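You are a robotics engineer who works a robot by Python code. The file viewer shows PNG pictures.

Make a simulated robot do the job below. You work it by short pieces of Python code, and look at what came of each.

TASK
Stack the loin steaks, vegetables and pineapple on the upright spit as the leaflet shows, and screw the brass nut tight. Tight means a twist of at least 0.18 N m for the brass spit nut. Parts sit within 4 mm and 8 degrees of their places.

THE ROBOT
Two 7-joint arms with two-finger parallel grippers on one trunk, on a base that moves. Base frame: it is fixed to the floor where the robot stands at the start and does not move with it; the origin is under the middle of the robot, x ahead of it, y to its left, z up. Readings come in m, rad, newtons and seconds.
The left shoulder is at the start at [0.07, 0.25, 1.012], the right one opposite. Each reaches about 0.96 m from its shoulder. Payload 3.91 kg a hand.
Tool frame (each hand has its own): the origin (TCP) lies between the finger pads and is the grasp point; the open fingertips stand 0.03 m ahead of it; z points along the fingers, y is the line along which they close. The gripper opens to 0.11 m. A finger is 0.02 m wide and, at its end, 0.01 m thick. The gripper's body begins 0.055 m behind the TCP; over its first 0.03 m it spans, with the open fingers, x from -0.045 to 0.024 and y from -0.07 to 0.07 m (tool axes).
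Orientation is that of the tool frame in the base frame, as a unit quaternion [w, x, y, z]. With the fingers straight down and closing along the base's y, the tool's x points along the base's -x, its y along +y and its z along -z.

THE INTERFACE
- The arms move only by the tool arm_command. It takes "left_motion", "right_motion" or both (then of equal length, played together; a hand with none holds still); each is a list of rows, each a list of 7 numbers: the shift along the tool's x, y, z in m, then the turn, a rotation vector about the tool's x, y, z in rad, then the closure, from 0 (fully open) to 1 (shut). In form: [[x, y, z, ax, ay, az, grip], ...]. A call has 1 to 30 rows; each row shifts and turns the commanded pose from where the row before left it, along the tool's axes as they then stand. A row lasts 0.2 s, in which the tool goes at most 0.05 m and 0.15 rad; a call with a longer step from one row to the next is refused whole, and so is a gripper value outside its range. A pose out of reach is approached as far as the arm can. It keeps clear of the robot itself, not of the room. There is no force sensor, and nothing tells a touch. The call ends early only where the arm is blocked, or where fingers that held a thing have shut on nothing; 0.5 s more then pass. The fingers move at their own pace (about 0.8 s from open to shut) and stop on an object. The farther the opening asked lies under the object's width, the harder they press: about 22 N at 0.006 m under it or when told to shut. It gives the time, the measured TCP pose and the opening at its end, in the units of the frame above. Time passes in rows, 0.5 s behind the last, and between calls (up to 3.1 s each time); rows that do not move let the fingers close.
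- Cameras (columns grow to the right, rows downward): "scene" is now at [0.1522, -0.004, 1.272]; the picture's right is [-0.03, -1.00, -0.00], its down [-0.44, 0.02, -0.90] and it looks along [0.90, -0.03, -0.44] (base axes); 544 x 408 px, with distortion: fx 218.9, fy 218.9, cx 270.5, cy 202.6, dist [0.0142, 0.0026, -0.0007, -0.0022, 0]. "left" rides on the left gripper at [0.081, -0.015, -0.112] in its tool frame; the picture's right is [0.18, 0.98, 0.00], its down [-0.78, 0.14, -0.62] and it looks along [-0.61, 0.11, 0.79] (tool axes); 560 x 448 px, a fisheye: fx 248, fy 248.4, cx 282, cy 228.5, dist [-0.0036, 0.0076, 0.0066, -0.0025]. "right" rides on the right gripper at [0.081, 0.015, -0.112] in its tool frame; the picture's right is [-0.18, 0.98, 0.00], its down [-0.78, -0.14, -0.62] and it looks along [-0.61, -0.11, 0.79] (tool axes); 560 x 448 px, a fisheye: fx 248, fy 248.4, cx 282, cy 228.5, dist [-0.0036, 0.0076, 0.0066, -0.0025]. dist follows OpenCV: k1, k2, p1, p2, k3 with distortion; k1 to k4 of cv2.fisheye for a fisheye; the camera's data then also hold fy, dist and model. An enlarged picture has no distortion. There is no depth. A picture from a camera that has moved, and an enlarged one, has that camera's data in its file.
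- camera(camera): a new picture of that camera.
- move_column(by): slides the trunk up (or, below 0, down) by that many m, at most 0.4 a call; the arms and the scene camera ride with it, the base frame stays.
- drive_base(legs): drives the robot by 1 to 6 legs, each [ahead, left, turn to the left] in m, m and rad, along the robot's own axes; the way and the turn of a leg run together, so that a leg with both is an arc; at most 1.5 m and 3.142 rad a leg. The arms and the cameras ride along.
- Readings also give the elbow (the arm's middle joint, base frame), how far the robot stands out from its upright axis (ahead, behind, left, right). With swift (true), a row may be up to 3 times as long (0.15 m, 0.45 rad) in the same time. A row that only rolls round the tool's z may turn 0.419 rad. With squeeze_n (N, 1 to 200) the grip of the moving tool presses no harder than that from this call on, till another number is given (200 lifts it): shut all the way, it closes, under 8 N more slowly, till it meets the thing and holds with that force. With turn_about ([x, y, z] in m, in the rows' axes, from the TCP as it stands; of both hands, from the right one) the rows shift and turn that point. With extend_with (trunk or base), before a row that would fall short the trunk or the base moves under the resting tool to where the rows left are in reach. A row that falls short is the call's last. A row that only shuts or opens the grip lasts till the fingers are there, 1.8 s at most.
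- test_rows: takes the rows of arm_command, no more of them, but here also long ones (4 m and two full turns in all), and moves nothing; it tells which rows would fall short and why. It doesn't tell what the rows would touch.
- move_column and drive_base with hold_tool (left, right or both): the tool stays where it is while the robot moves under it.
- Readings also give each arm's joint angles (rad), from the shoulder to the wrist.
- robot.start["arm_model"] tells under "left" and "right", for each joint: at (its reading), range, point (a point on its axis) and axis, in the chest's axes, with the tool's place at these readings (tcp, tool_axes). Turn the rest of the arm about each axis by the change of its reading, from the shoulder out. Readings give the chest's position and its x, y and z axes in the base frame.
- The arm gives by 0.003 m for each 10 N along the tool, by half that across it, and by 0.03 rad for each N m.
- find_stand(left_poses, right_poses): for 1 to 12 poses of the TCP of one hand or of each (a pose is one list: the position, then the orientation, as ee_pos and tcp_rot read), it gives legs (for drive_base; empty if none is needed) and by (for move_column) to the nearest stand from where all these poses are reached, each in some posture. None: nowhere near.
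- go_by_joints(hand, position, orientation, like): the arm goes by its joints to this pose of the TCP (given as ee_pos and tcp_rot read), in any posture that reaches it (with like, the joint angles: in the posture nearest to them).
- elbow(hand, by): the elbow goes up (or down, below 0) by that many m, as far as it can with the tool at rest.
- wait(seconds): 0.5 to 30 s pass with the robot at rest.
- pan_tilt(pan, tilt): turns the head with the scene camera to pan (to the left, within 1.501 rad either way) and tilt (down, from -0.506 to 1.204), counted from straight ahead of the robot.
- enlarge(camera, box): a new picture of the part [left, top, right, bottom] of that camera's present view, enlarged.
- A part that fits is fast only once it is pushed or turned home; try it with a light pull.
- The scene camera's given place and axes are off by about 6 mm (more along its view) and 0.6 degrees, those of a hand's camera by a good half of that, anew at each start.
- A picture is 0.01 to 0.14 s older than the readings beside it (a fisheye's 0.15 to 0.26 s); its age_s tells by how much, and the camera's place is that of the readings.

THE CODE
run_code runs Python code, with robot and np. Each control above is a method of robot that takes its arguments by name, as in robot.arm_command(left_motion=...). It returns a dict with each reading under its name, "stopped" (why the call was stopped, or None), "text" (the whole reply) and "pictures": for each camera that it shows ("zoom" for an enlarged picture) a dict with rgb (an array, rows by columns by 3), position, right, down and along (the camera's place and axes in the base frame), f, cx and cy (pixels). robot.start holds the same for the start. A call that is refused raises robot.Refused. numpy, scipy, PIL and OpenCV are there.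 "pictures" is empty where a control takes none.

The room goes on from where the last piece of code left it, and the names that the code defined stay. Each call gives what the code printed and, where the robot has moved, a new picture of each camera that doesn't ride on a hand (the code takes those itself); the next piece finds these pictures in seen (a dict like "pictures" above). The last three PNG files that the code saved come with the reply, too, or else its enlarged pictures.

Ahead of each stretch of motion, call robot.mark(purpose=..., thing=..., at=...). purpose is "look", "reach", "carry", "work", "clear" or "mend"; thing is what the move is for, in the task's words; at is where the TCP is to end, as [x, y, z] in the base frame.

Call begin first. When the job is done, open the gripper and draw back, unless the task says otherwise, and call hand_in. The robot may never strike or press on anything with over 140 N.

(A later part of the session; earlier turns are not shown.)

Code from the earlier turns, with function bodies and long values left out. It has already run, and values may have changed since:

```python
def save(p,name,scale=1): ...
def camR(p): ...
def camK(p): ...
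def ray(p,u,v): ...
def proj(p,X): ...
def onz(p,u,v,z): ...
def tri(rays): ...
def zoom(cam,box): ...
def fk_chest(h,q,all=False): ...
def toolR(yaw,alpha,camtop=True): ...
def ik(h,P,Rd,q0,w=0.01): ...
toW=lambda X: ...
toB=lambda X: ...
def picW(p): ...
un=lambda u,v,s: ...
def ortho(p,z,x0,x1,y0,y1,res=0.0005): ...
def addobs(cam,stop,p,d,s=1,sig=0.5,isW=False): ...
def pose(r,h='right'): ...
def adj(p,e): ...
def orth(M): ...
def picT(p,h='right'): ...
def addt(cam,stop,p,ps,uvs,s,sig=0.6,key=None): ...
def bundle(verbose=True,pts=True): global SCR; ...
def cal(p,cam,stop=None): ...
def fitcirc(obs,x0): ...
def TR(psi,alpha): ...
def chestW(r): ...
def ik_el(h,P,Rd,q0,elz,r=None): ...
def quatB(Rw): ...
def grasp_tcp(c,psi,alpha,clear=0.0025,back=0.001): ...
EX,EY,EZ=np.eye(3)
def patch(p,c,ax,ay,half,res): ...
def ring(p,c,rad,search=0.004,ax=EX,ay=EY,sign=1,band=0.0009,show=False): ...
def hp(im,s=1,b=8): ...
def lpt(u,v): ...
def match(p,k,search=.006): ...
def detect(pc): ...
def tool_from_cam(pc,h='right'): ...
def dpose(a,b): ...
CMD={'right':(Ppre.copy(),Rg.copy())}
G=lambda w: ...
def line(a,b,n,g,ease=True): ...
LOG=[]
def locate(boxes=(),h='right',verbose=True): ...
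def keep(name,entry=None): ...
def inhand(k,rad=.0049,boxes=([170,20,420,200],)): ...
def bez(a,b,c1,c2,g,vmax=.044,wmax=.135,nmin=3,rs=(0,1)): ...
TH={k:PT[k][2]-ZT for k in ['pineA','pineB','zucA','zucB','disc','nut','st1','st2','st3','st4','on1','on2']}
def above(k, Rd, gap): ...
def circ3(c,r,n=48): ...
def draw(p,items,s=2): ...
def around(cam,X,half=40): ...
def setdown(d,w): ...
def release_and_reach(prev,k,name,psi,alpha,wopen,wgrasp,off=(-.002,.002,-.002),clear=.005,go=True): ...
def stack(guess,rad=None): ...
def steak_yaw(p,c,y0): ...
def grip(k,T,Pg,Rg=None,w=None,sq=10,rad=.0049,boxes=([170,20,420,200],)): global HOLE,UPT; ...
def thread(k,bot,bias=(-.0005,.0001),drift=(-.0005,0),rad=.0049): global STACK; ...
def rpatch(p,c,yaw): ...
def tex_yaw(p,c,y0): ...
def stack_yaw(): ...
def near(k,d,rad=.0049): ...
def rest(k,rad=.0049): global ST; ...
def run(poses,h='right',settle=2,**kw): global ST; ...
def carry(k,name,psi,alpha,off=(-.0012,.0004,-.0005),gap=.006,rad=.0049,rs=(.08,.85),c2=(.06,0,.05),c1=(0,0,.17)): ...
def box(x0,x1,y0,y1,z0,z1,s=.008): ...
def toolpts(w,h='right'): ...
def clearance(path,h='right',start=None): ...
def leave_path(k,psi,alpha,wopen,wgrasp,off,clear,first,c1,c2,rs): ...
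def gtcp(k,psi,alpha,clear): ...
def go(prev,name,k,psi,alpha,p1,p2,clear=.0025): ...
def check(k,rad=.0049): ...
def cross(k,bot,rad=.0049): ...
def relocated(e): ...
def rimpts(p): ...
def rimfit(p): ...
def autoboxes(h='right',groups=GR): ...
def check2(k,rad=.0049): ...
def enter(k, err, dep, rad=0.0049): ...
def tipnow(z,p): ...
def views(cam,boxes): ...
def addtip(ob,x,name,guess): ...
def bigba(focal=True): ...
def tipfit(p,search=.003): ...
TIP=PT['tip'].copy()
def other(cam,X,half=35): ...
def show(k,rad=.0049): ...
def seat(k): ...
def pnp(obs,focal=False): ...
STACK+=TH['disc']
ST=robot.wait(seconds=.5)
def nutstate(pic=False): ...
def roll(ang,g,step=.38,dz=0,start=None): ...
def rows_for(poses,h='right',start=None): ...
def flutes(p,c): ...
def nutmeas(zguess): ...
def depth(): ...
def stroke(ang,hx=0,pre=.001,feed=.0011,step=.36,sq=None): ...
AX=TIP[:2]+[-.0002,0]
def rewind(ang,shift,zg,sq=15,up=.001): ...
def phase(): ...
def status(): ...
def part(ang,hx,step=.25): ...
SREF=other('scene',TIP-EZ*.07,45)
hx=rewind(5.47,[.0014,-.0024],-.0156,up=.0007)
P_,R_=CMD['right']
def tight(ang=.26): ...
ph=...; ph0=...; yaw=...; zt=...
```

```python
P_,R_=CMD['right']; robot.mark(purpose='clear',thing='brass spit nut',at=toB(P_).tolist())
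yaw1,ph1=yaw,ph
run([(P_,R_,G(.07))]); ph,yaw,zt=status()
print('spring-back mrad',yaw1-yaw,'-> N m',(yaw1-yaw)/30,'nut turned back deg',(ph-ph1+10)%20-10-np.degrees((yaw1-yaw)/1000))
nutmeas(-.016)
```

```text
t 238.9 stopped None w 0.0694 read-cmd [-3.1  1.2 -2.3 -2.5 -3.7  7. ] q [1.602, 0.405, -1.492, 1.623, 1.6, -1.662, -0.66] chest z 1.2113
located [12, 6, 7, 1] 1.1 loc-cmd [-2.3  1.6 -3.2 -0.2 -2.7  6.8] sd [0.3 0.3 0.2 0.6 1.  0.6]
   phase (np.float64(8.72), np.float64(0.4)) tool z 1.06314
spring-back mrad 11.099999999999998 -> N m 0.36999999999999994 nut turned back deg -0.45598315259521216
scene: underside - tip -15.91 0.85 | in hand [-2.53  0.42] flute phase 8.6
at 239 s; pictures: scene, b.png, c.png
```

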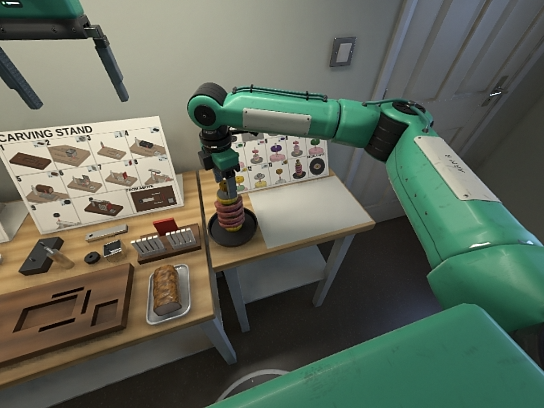

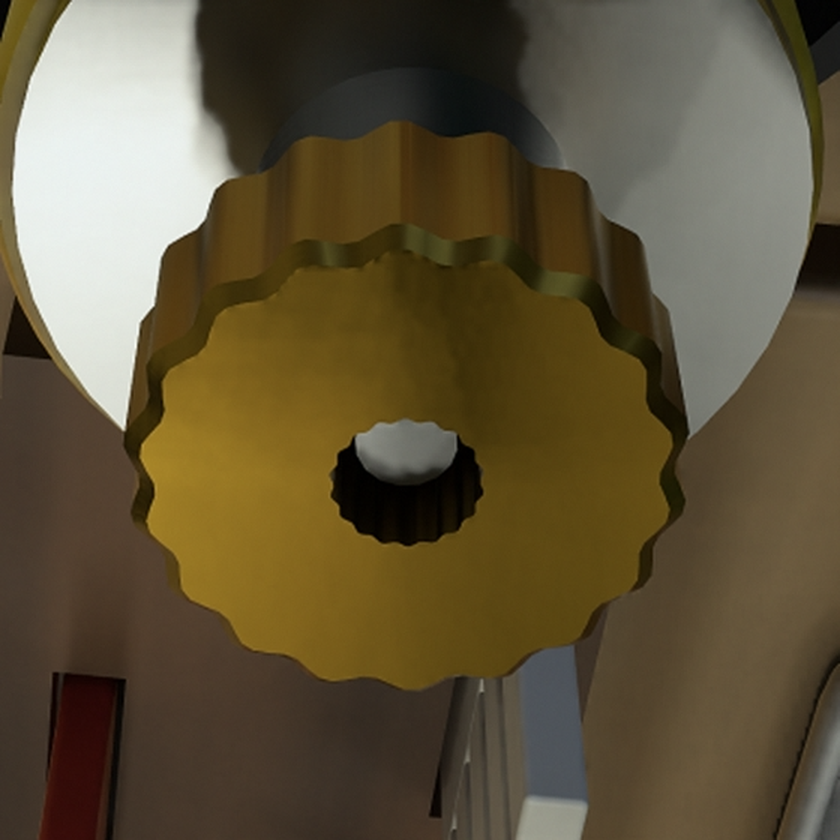

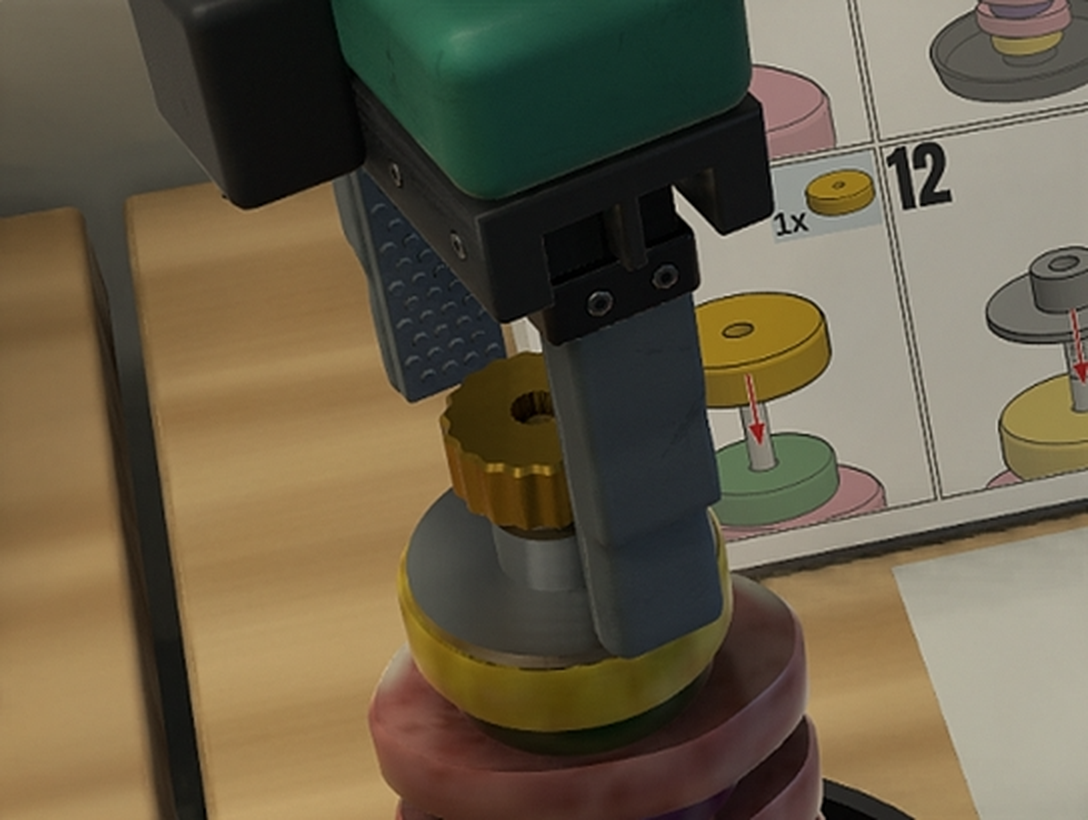

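```python
P_,R_=CMD['right']; robot.mark(purpose='work',thing='brass spit nut',at=toB(P_).tolist())
T=[e for e in LOG if e[0]=='right'][-1][4]; e=T[0][:2]+T[1][:2,2]*.018-AX; P_=P_-np.r_[e*.8,0]
run([(P_,R_,G(.05)),(P_,R_,1.0)])
ph0,yaw0,_=status(); j0=ST['right_joint angles'][6]
for i in range(4):
    run(tight(),settle=4); ph,yaw,zt=status(); slip=-((ph-ph0+17.5)%20-17.5); ph0=ph
    jl=(j0+.26*(i+1)-ST['right_joint angles'][6])*1000
    print('   slip deg',round(slip,1),'of 14.9; lag mrad camera',round(yaw-yaw0,1),'joint',round(jl,1))
    if slip>10 or min(yaw-yaw0,jl)>12: break
save(zt,'b.png',1.5); save(np.hstack([SREF['rgb'][:,100:450],other('scene',TIP-EZ*.07,45)['rgb'][:,100:450]]),'c.png',2)
```

```text
t 239.9 stopped None w 0.0304 read-cmd [-2.9  0.9 -2.4 -3.7  2.5  8.9] q [1.599, 0.408, -1.489, 1.627, 1.6, -1.658, -0.658] chest z 1.2113
located [12, 6, 8, 1] 1.04 loc-cmd [-2.1  1.3 -3.2 -0.3  4.2  5.7] sd [0.2 0.3 0.2 0.5 0.8 0.6]
   phase (np.float64(8.77), np.float64(0.41)) tool z 1.06319
   hx -0.0
t 241.4 stopped None w 0.0304 read-cmd [-2.8  1.  -2.5 -1.5  3.7 17.9] q [1.604, 0.41, -1.497, 1.628, 1.604, -1.651, -0.407] chest z 1.2118
located [9, 8, 2, 2] 0.92 loc-cmd [-2.2  0.3 -3.7  4.9  4.  15.1] sd [0.6 0.4 0.3 0.6 1.7 1.4]
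   phase (np.float64(8.25), np.float64(0.42)) tool z 1.06266
   slip deg 0.5 of 14.9; lag mrad camera 9.4 joint 9.0
   hx 0.0
t 242.9 stopped None w 0.0304 read-cmd [-3.   1.4 -2.6 -1.   3.9 12.5] q [1.616, 0.412, -1.515, 1.63, 1.614, -1.637, -0.145] chest z 1.2116
located [14, 9, 1, 0, 3] 0.68 loc-cmd [-2.   0.8 -2.7  0.3  3.8 12.2] sd [0.3 0.3 0.1 0.7 0.7 0.8]
   phase (np.float64(7.42), np.float64(0.39)) tool z 1.06367
   slip deg 0.8 of 14.9; lag mrad camera 6.5 joint 7.0
   hx -0.3
t 244.4 stopped None w 0.0311 read-cmd [-2.9  1.5 -2.6 -0.2  2.  10.7] q [1.614, 0.41, -1.511, 1.63, 1.611, -1.642, 0.119] chest z 1.2116
located [18, 8, 3, 0, 3] 1.04 loc-cmd [-2.   0.9 -2.7  0.9  2.3 10.3] sd [0.2 0.3 0.1 0.7 0.5 0.6]
   phase (np.float64(-7.37), np.float64(0.39)) tool z 1.06369
   slip deg 14.8 of 14.9; lag mrad camera 4.6 joint 3.0
at 244 s; pictures: scene, b.png, c.png
```

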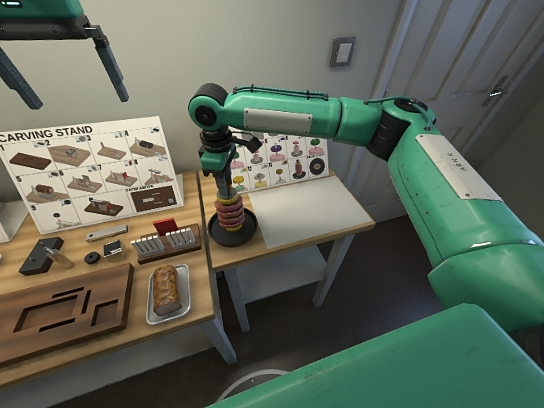

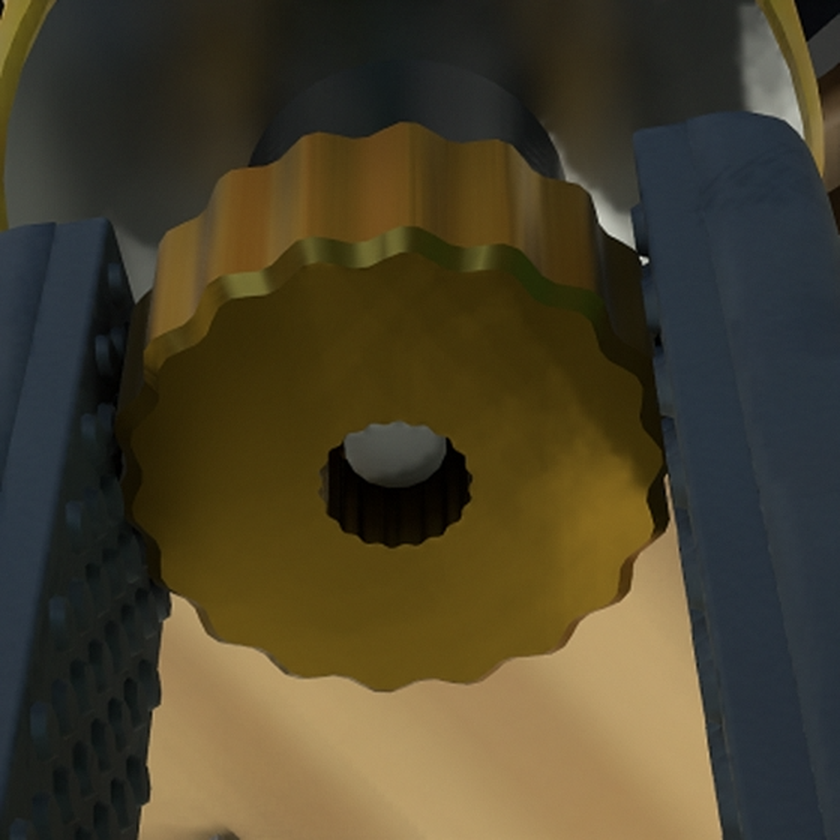

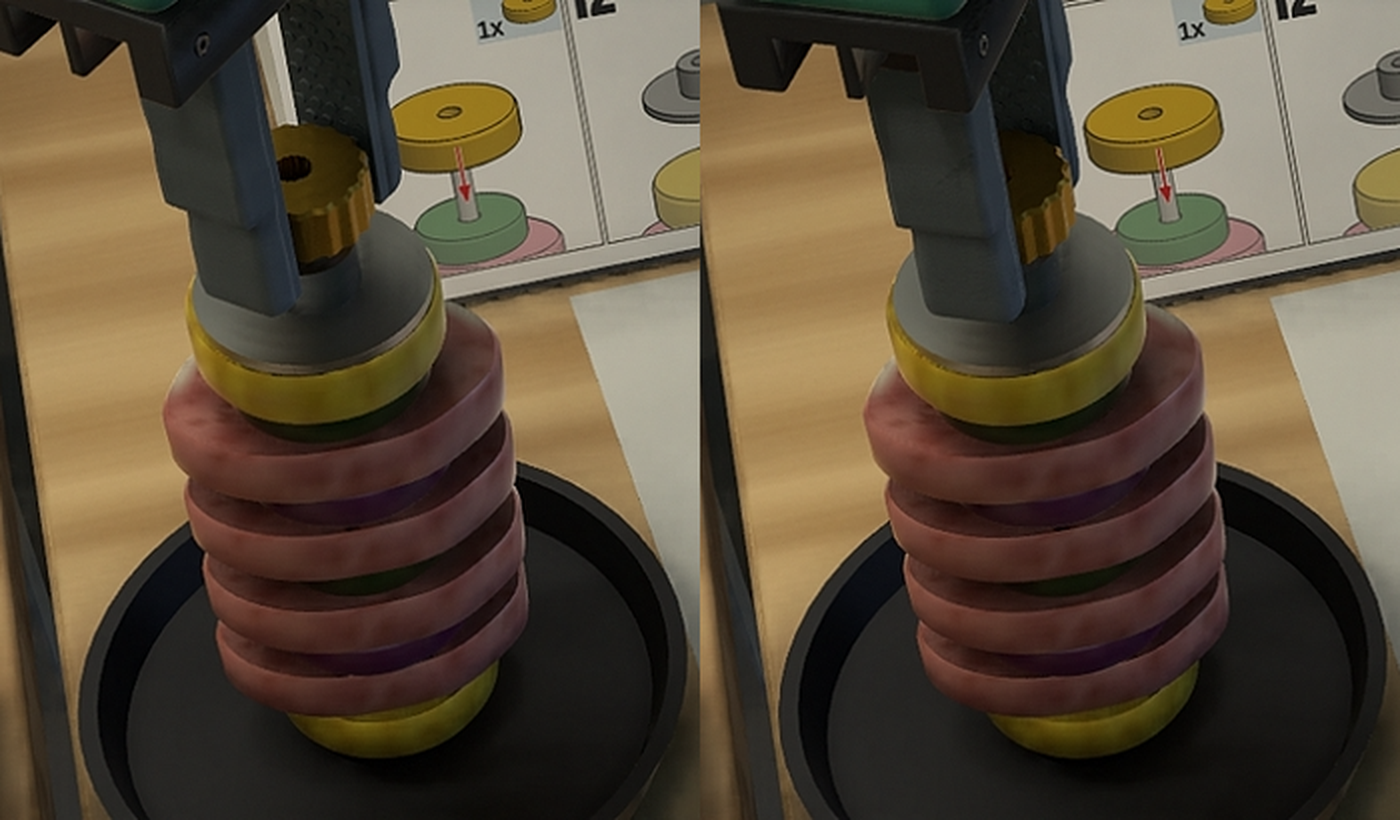

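```python
for i in range(3,5):
    run(tight(),settle=3); ph,yaw,zt=status(); slip=-((ph-ph0+17.5)%20-17.5); ph0=ph
    jl=(j0+.26*(i+1)-ST['right_joint angles'][6])*1000
    print('   slip deg',round(slip,1),'of 14.9; lag mrad camera',round(yaw-yaw0,1),'joint',round(jl,1))
save(zt,'b.png',1.5)
```

```text
hx -0.5
t 245.9 stopped None w 0.0303 read-cmd [-2.5  1.3 -2.6 -2.   0.  16.9] q [1.611, 0.408, -1.508, 1.627, 1.609, -1.648, 0.372] chest z 1.2106
located [20, 9, 3, 0, 3] 1.16 loc-cmd [-1.8  0.8 -2.7 -1.2 -0.9 16.2] sd [0.2 0.4 0.1 0.9 0.5 0.6]
   phase (np.float64(-1.98), np.float64(0.4)) tool z 1.06365
   slip deg 14.6 of 14.9; lag mrad camera 10.5 joint 10.0
   hx -0.9
t 247.1 stopped None w 0.0312 read-cmd [-2.5  1.5 -2.6 -4.2 -1.4 10.8] q [1.625, 0.408, -1.525, 1.627, 1.621, -1.637, 0.637] chest z 1.2109
located [18, 7, 14, 0, 3] 1.14 loc-cmd [-2.1  0.7 -3.  -2.  -3.4 11.7] sd [0.1 0.4 0.1 0.9 0.3 0.4]
   phase (np.float64(6.02), np.float64(0.41)) tool z 1.06336
   slip deg 12.0 of 14.9; lag mrad camera 6.0 joint 5.0
at 247 s; pictures: scene, b.png
```

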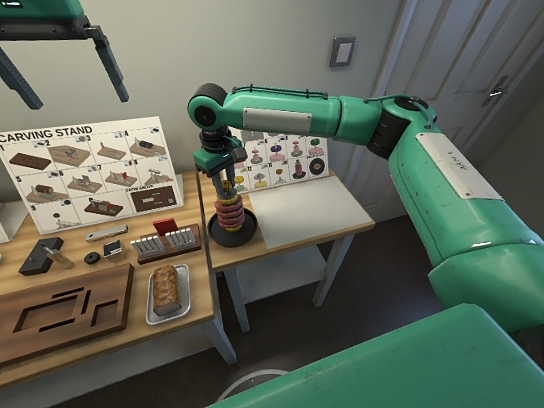

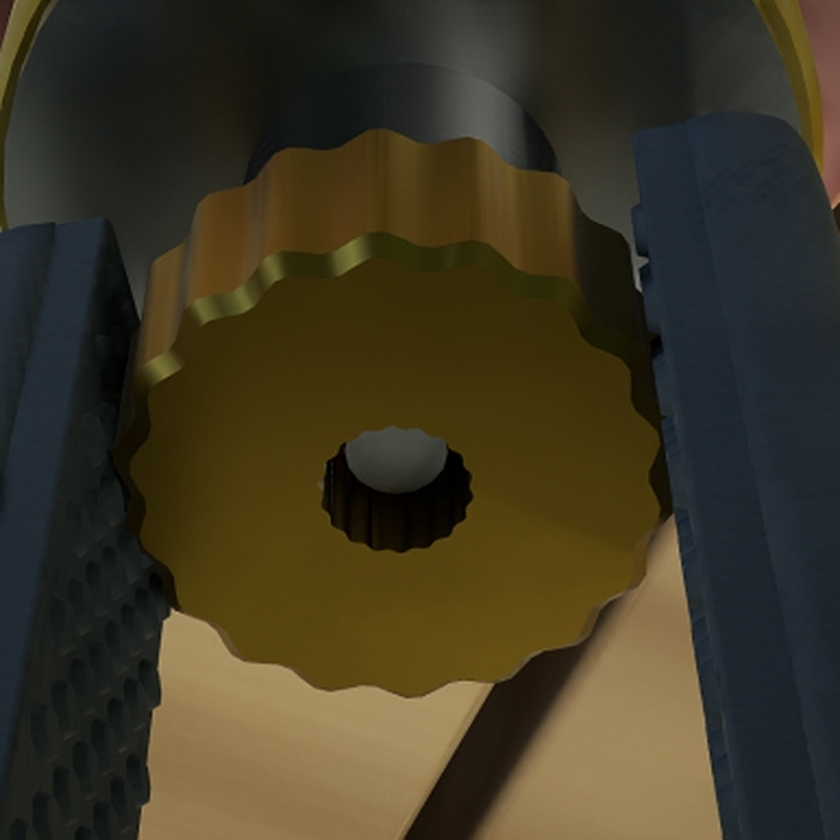

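```python
P_,R_=CMD['right']; end=(np.array([.93,.50,1.22]),R_)
robot.mark(purpose='clear',thing='brass spit nut',at=toB(end[0]).tolist())
path=[(P_,R_,G(.06))]+bez((P_,R_),end,[0,0,.13],[-.1,.06,0],0.0)
t=robot.test_rows(right_motion=rows_for(path))['text'];print(t);assert 'every row' in t
run(path)
p=other('scene',TIP-EZ*.07,45); save(p,'a.png',2.5); print('rim',rimfit(p))
c=np.r_[AX,TIP[2]+.004]; o=ring(p,c,.0043,search=.003); print('nut underside - plate top mm',(tri([ray(p,*o['uv']),(c,EZ)])[0][2]-TH['nut']-STACK)*1000)
pl=other('left',TIP-EZ*.07,45); save(pl,'b.png',2); steak_yaw(pl,np.r_[AX,.9903],0)
save(zoom('scene',[60,90,380,330]),'c.png',2)
```

```text
every row is in reach
t 251.4 stopped None w 0.11 read-cmd [-0.2  0.8 -4.2 -4.5 -3.4  3.9] q [1.957, 0.983, -1.466, 2.053, 1.969, -1.843, 0.559] chest z 1.2119
rim (24, array([-0.46,  0.19, 79.85]))
nut underside - plate top mm -0.13452601231600525
steak [-1.1  0.4 40.1 27.2] yaw 0.2
at 251 s; pictures: scene, a.png, b.png, c.png
```

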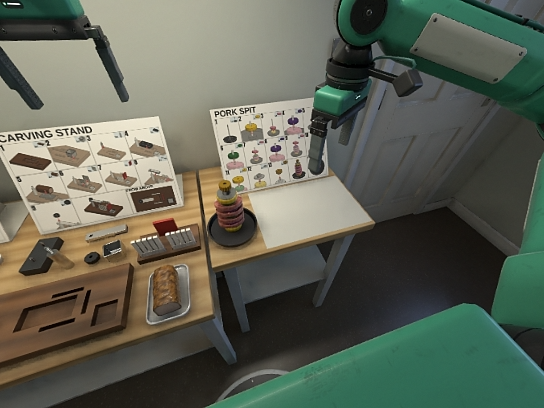

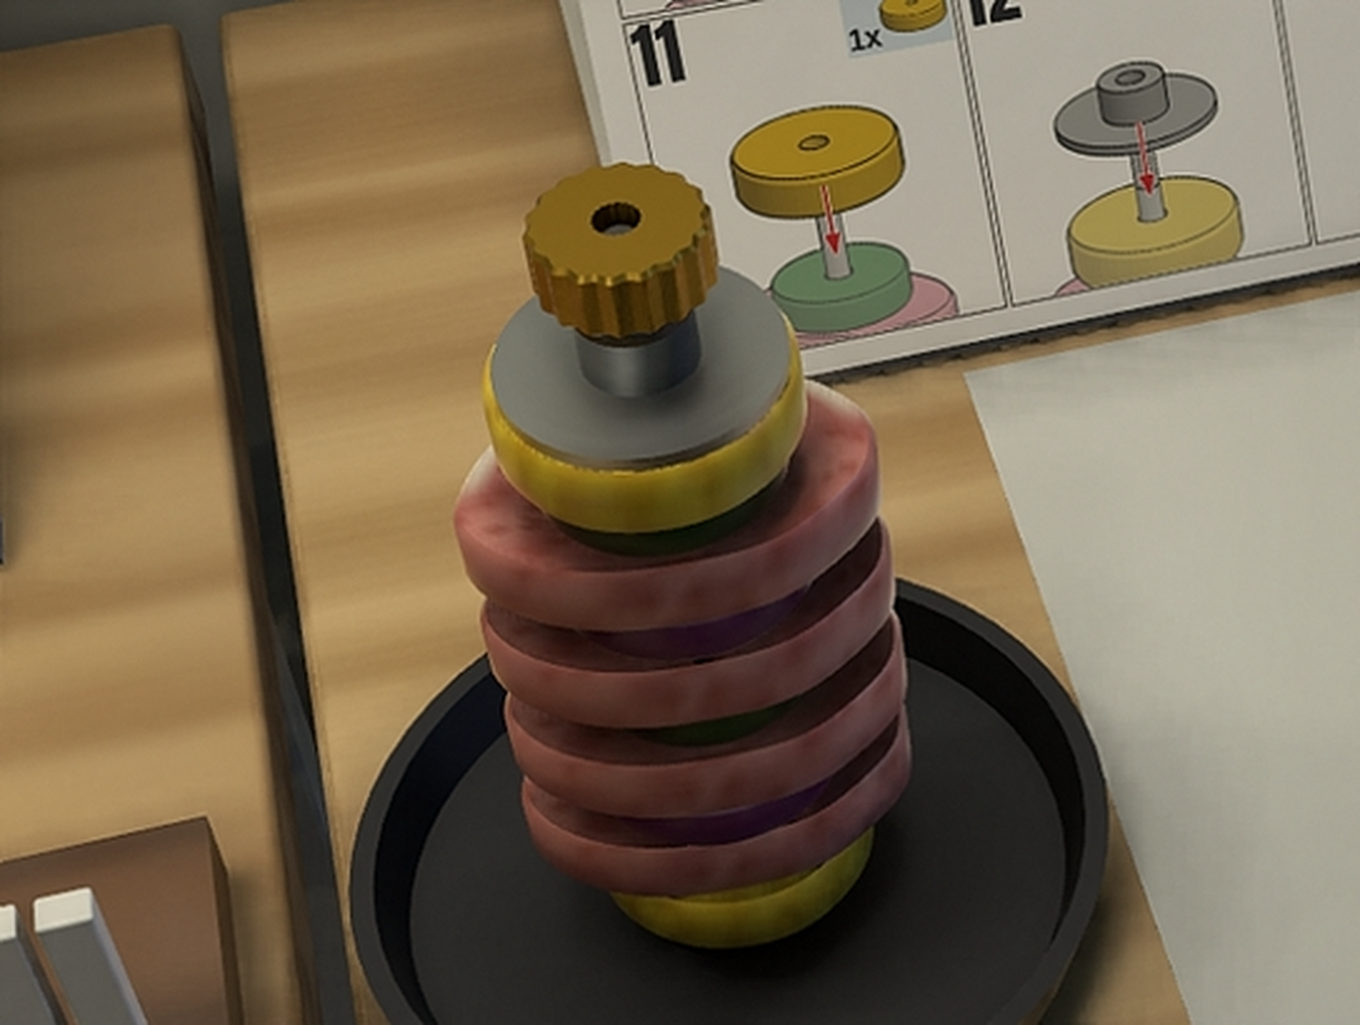

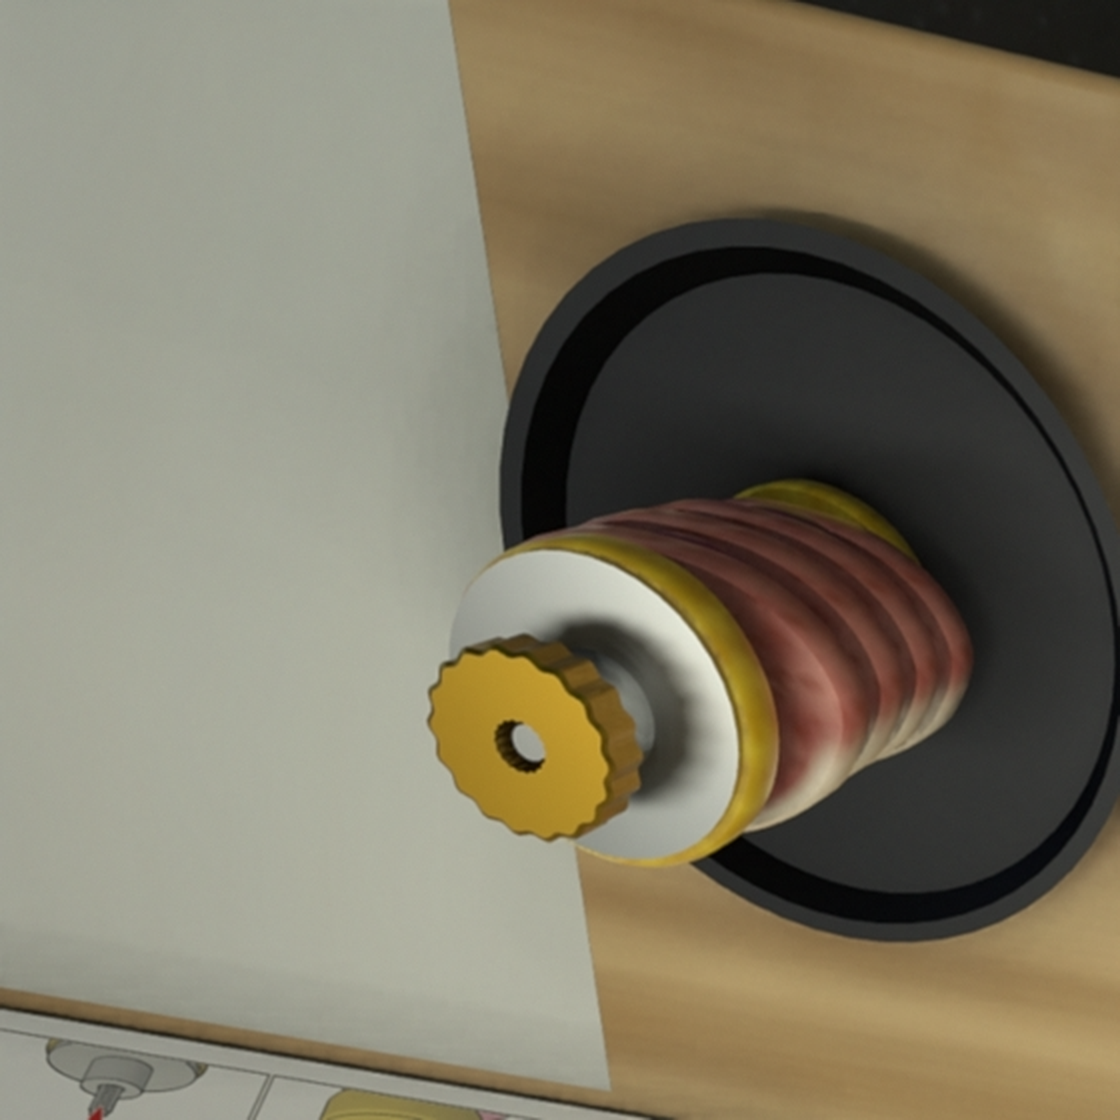

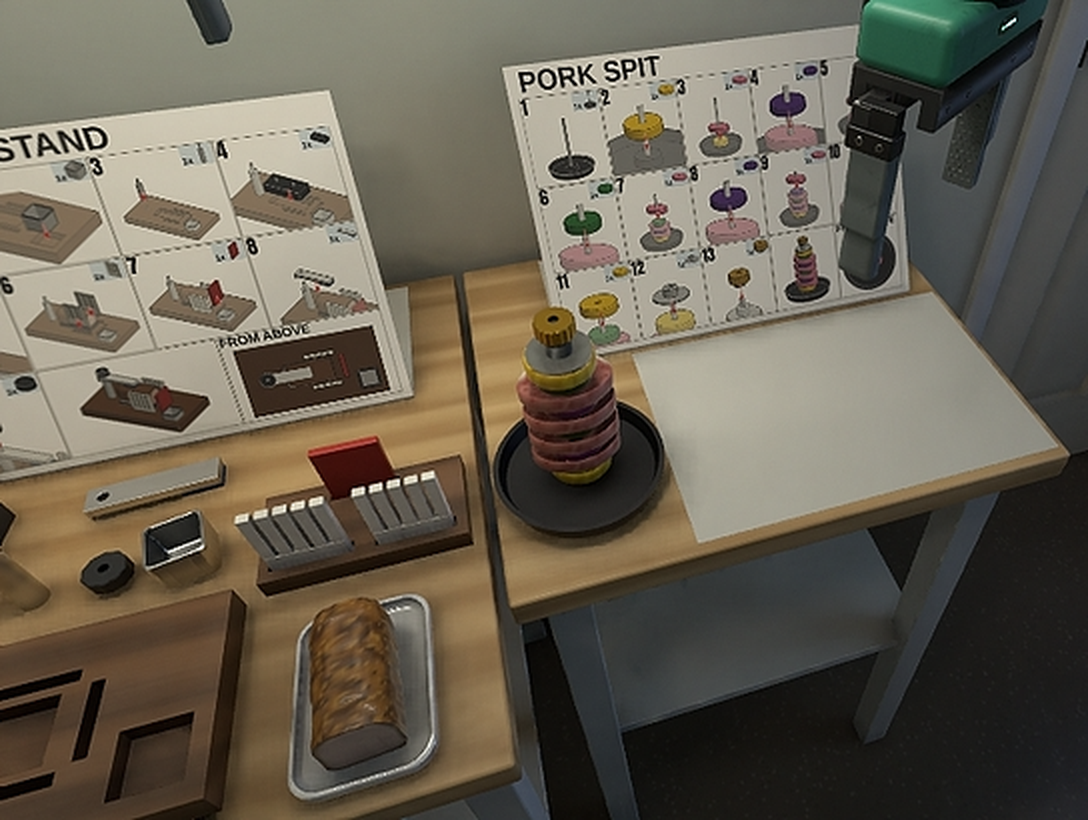

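Request:
hand_in()

```text
Handed in.
```

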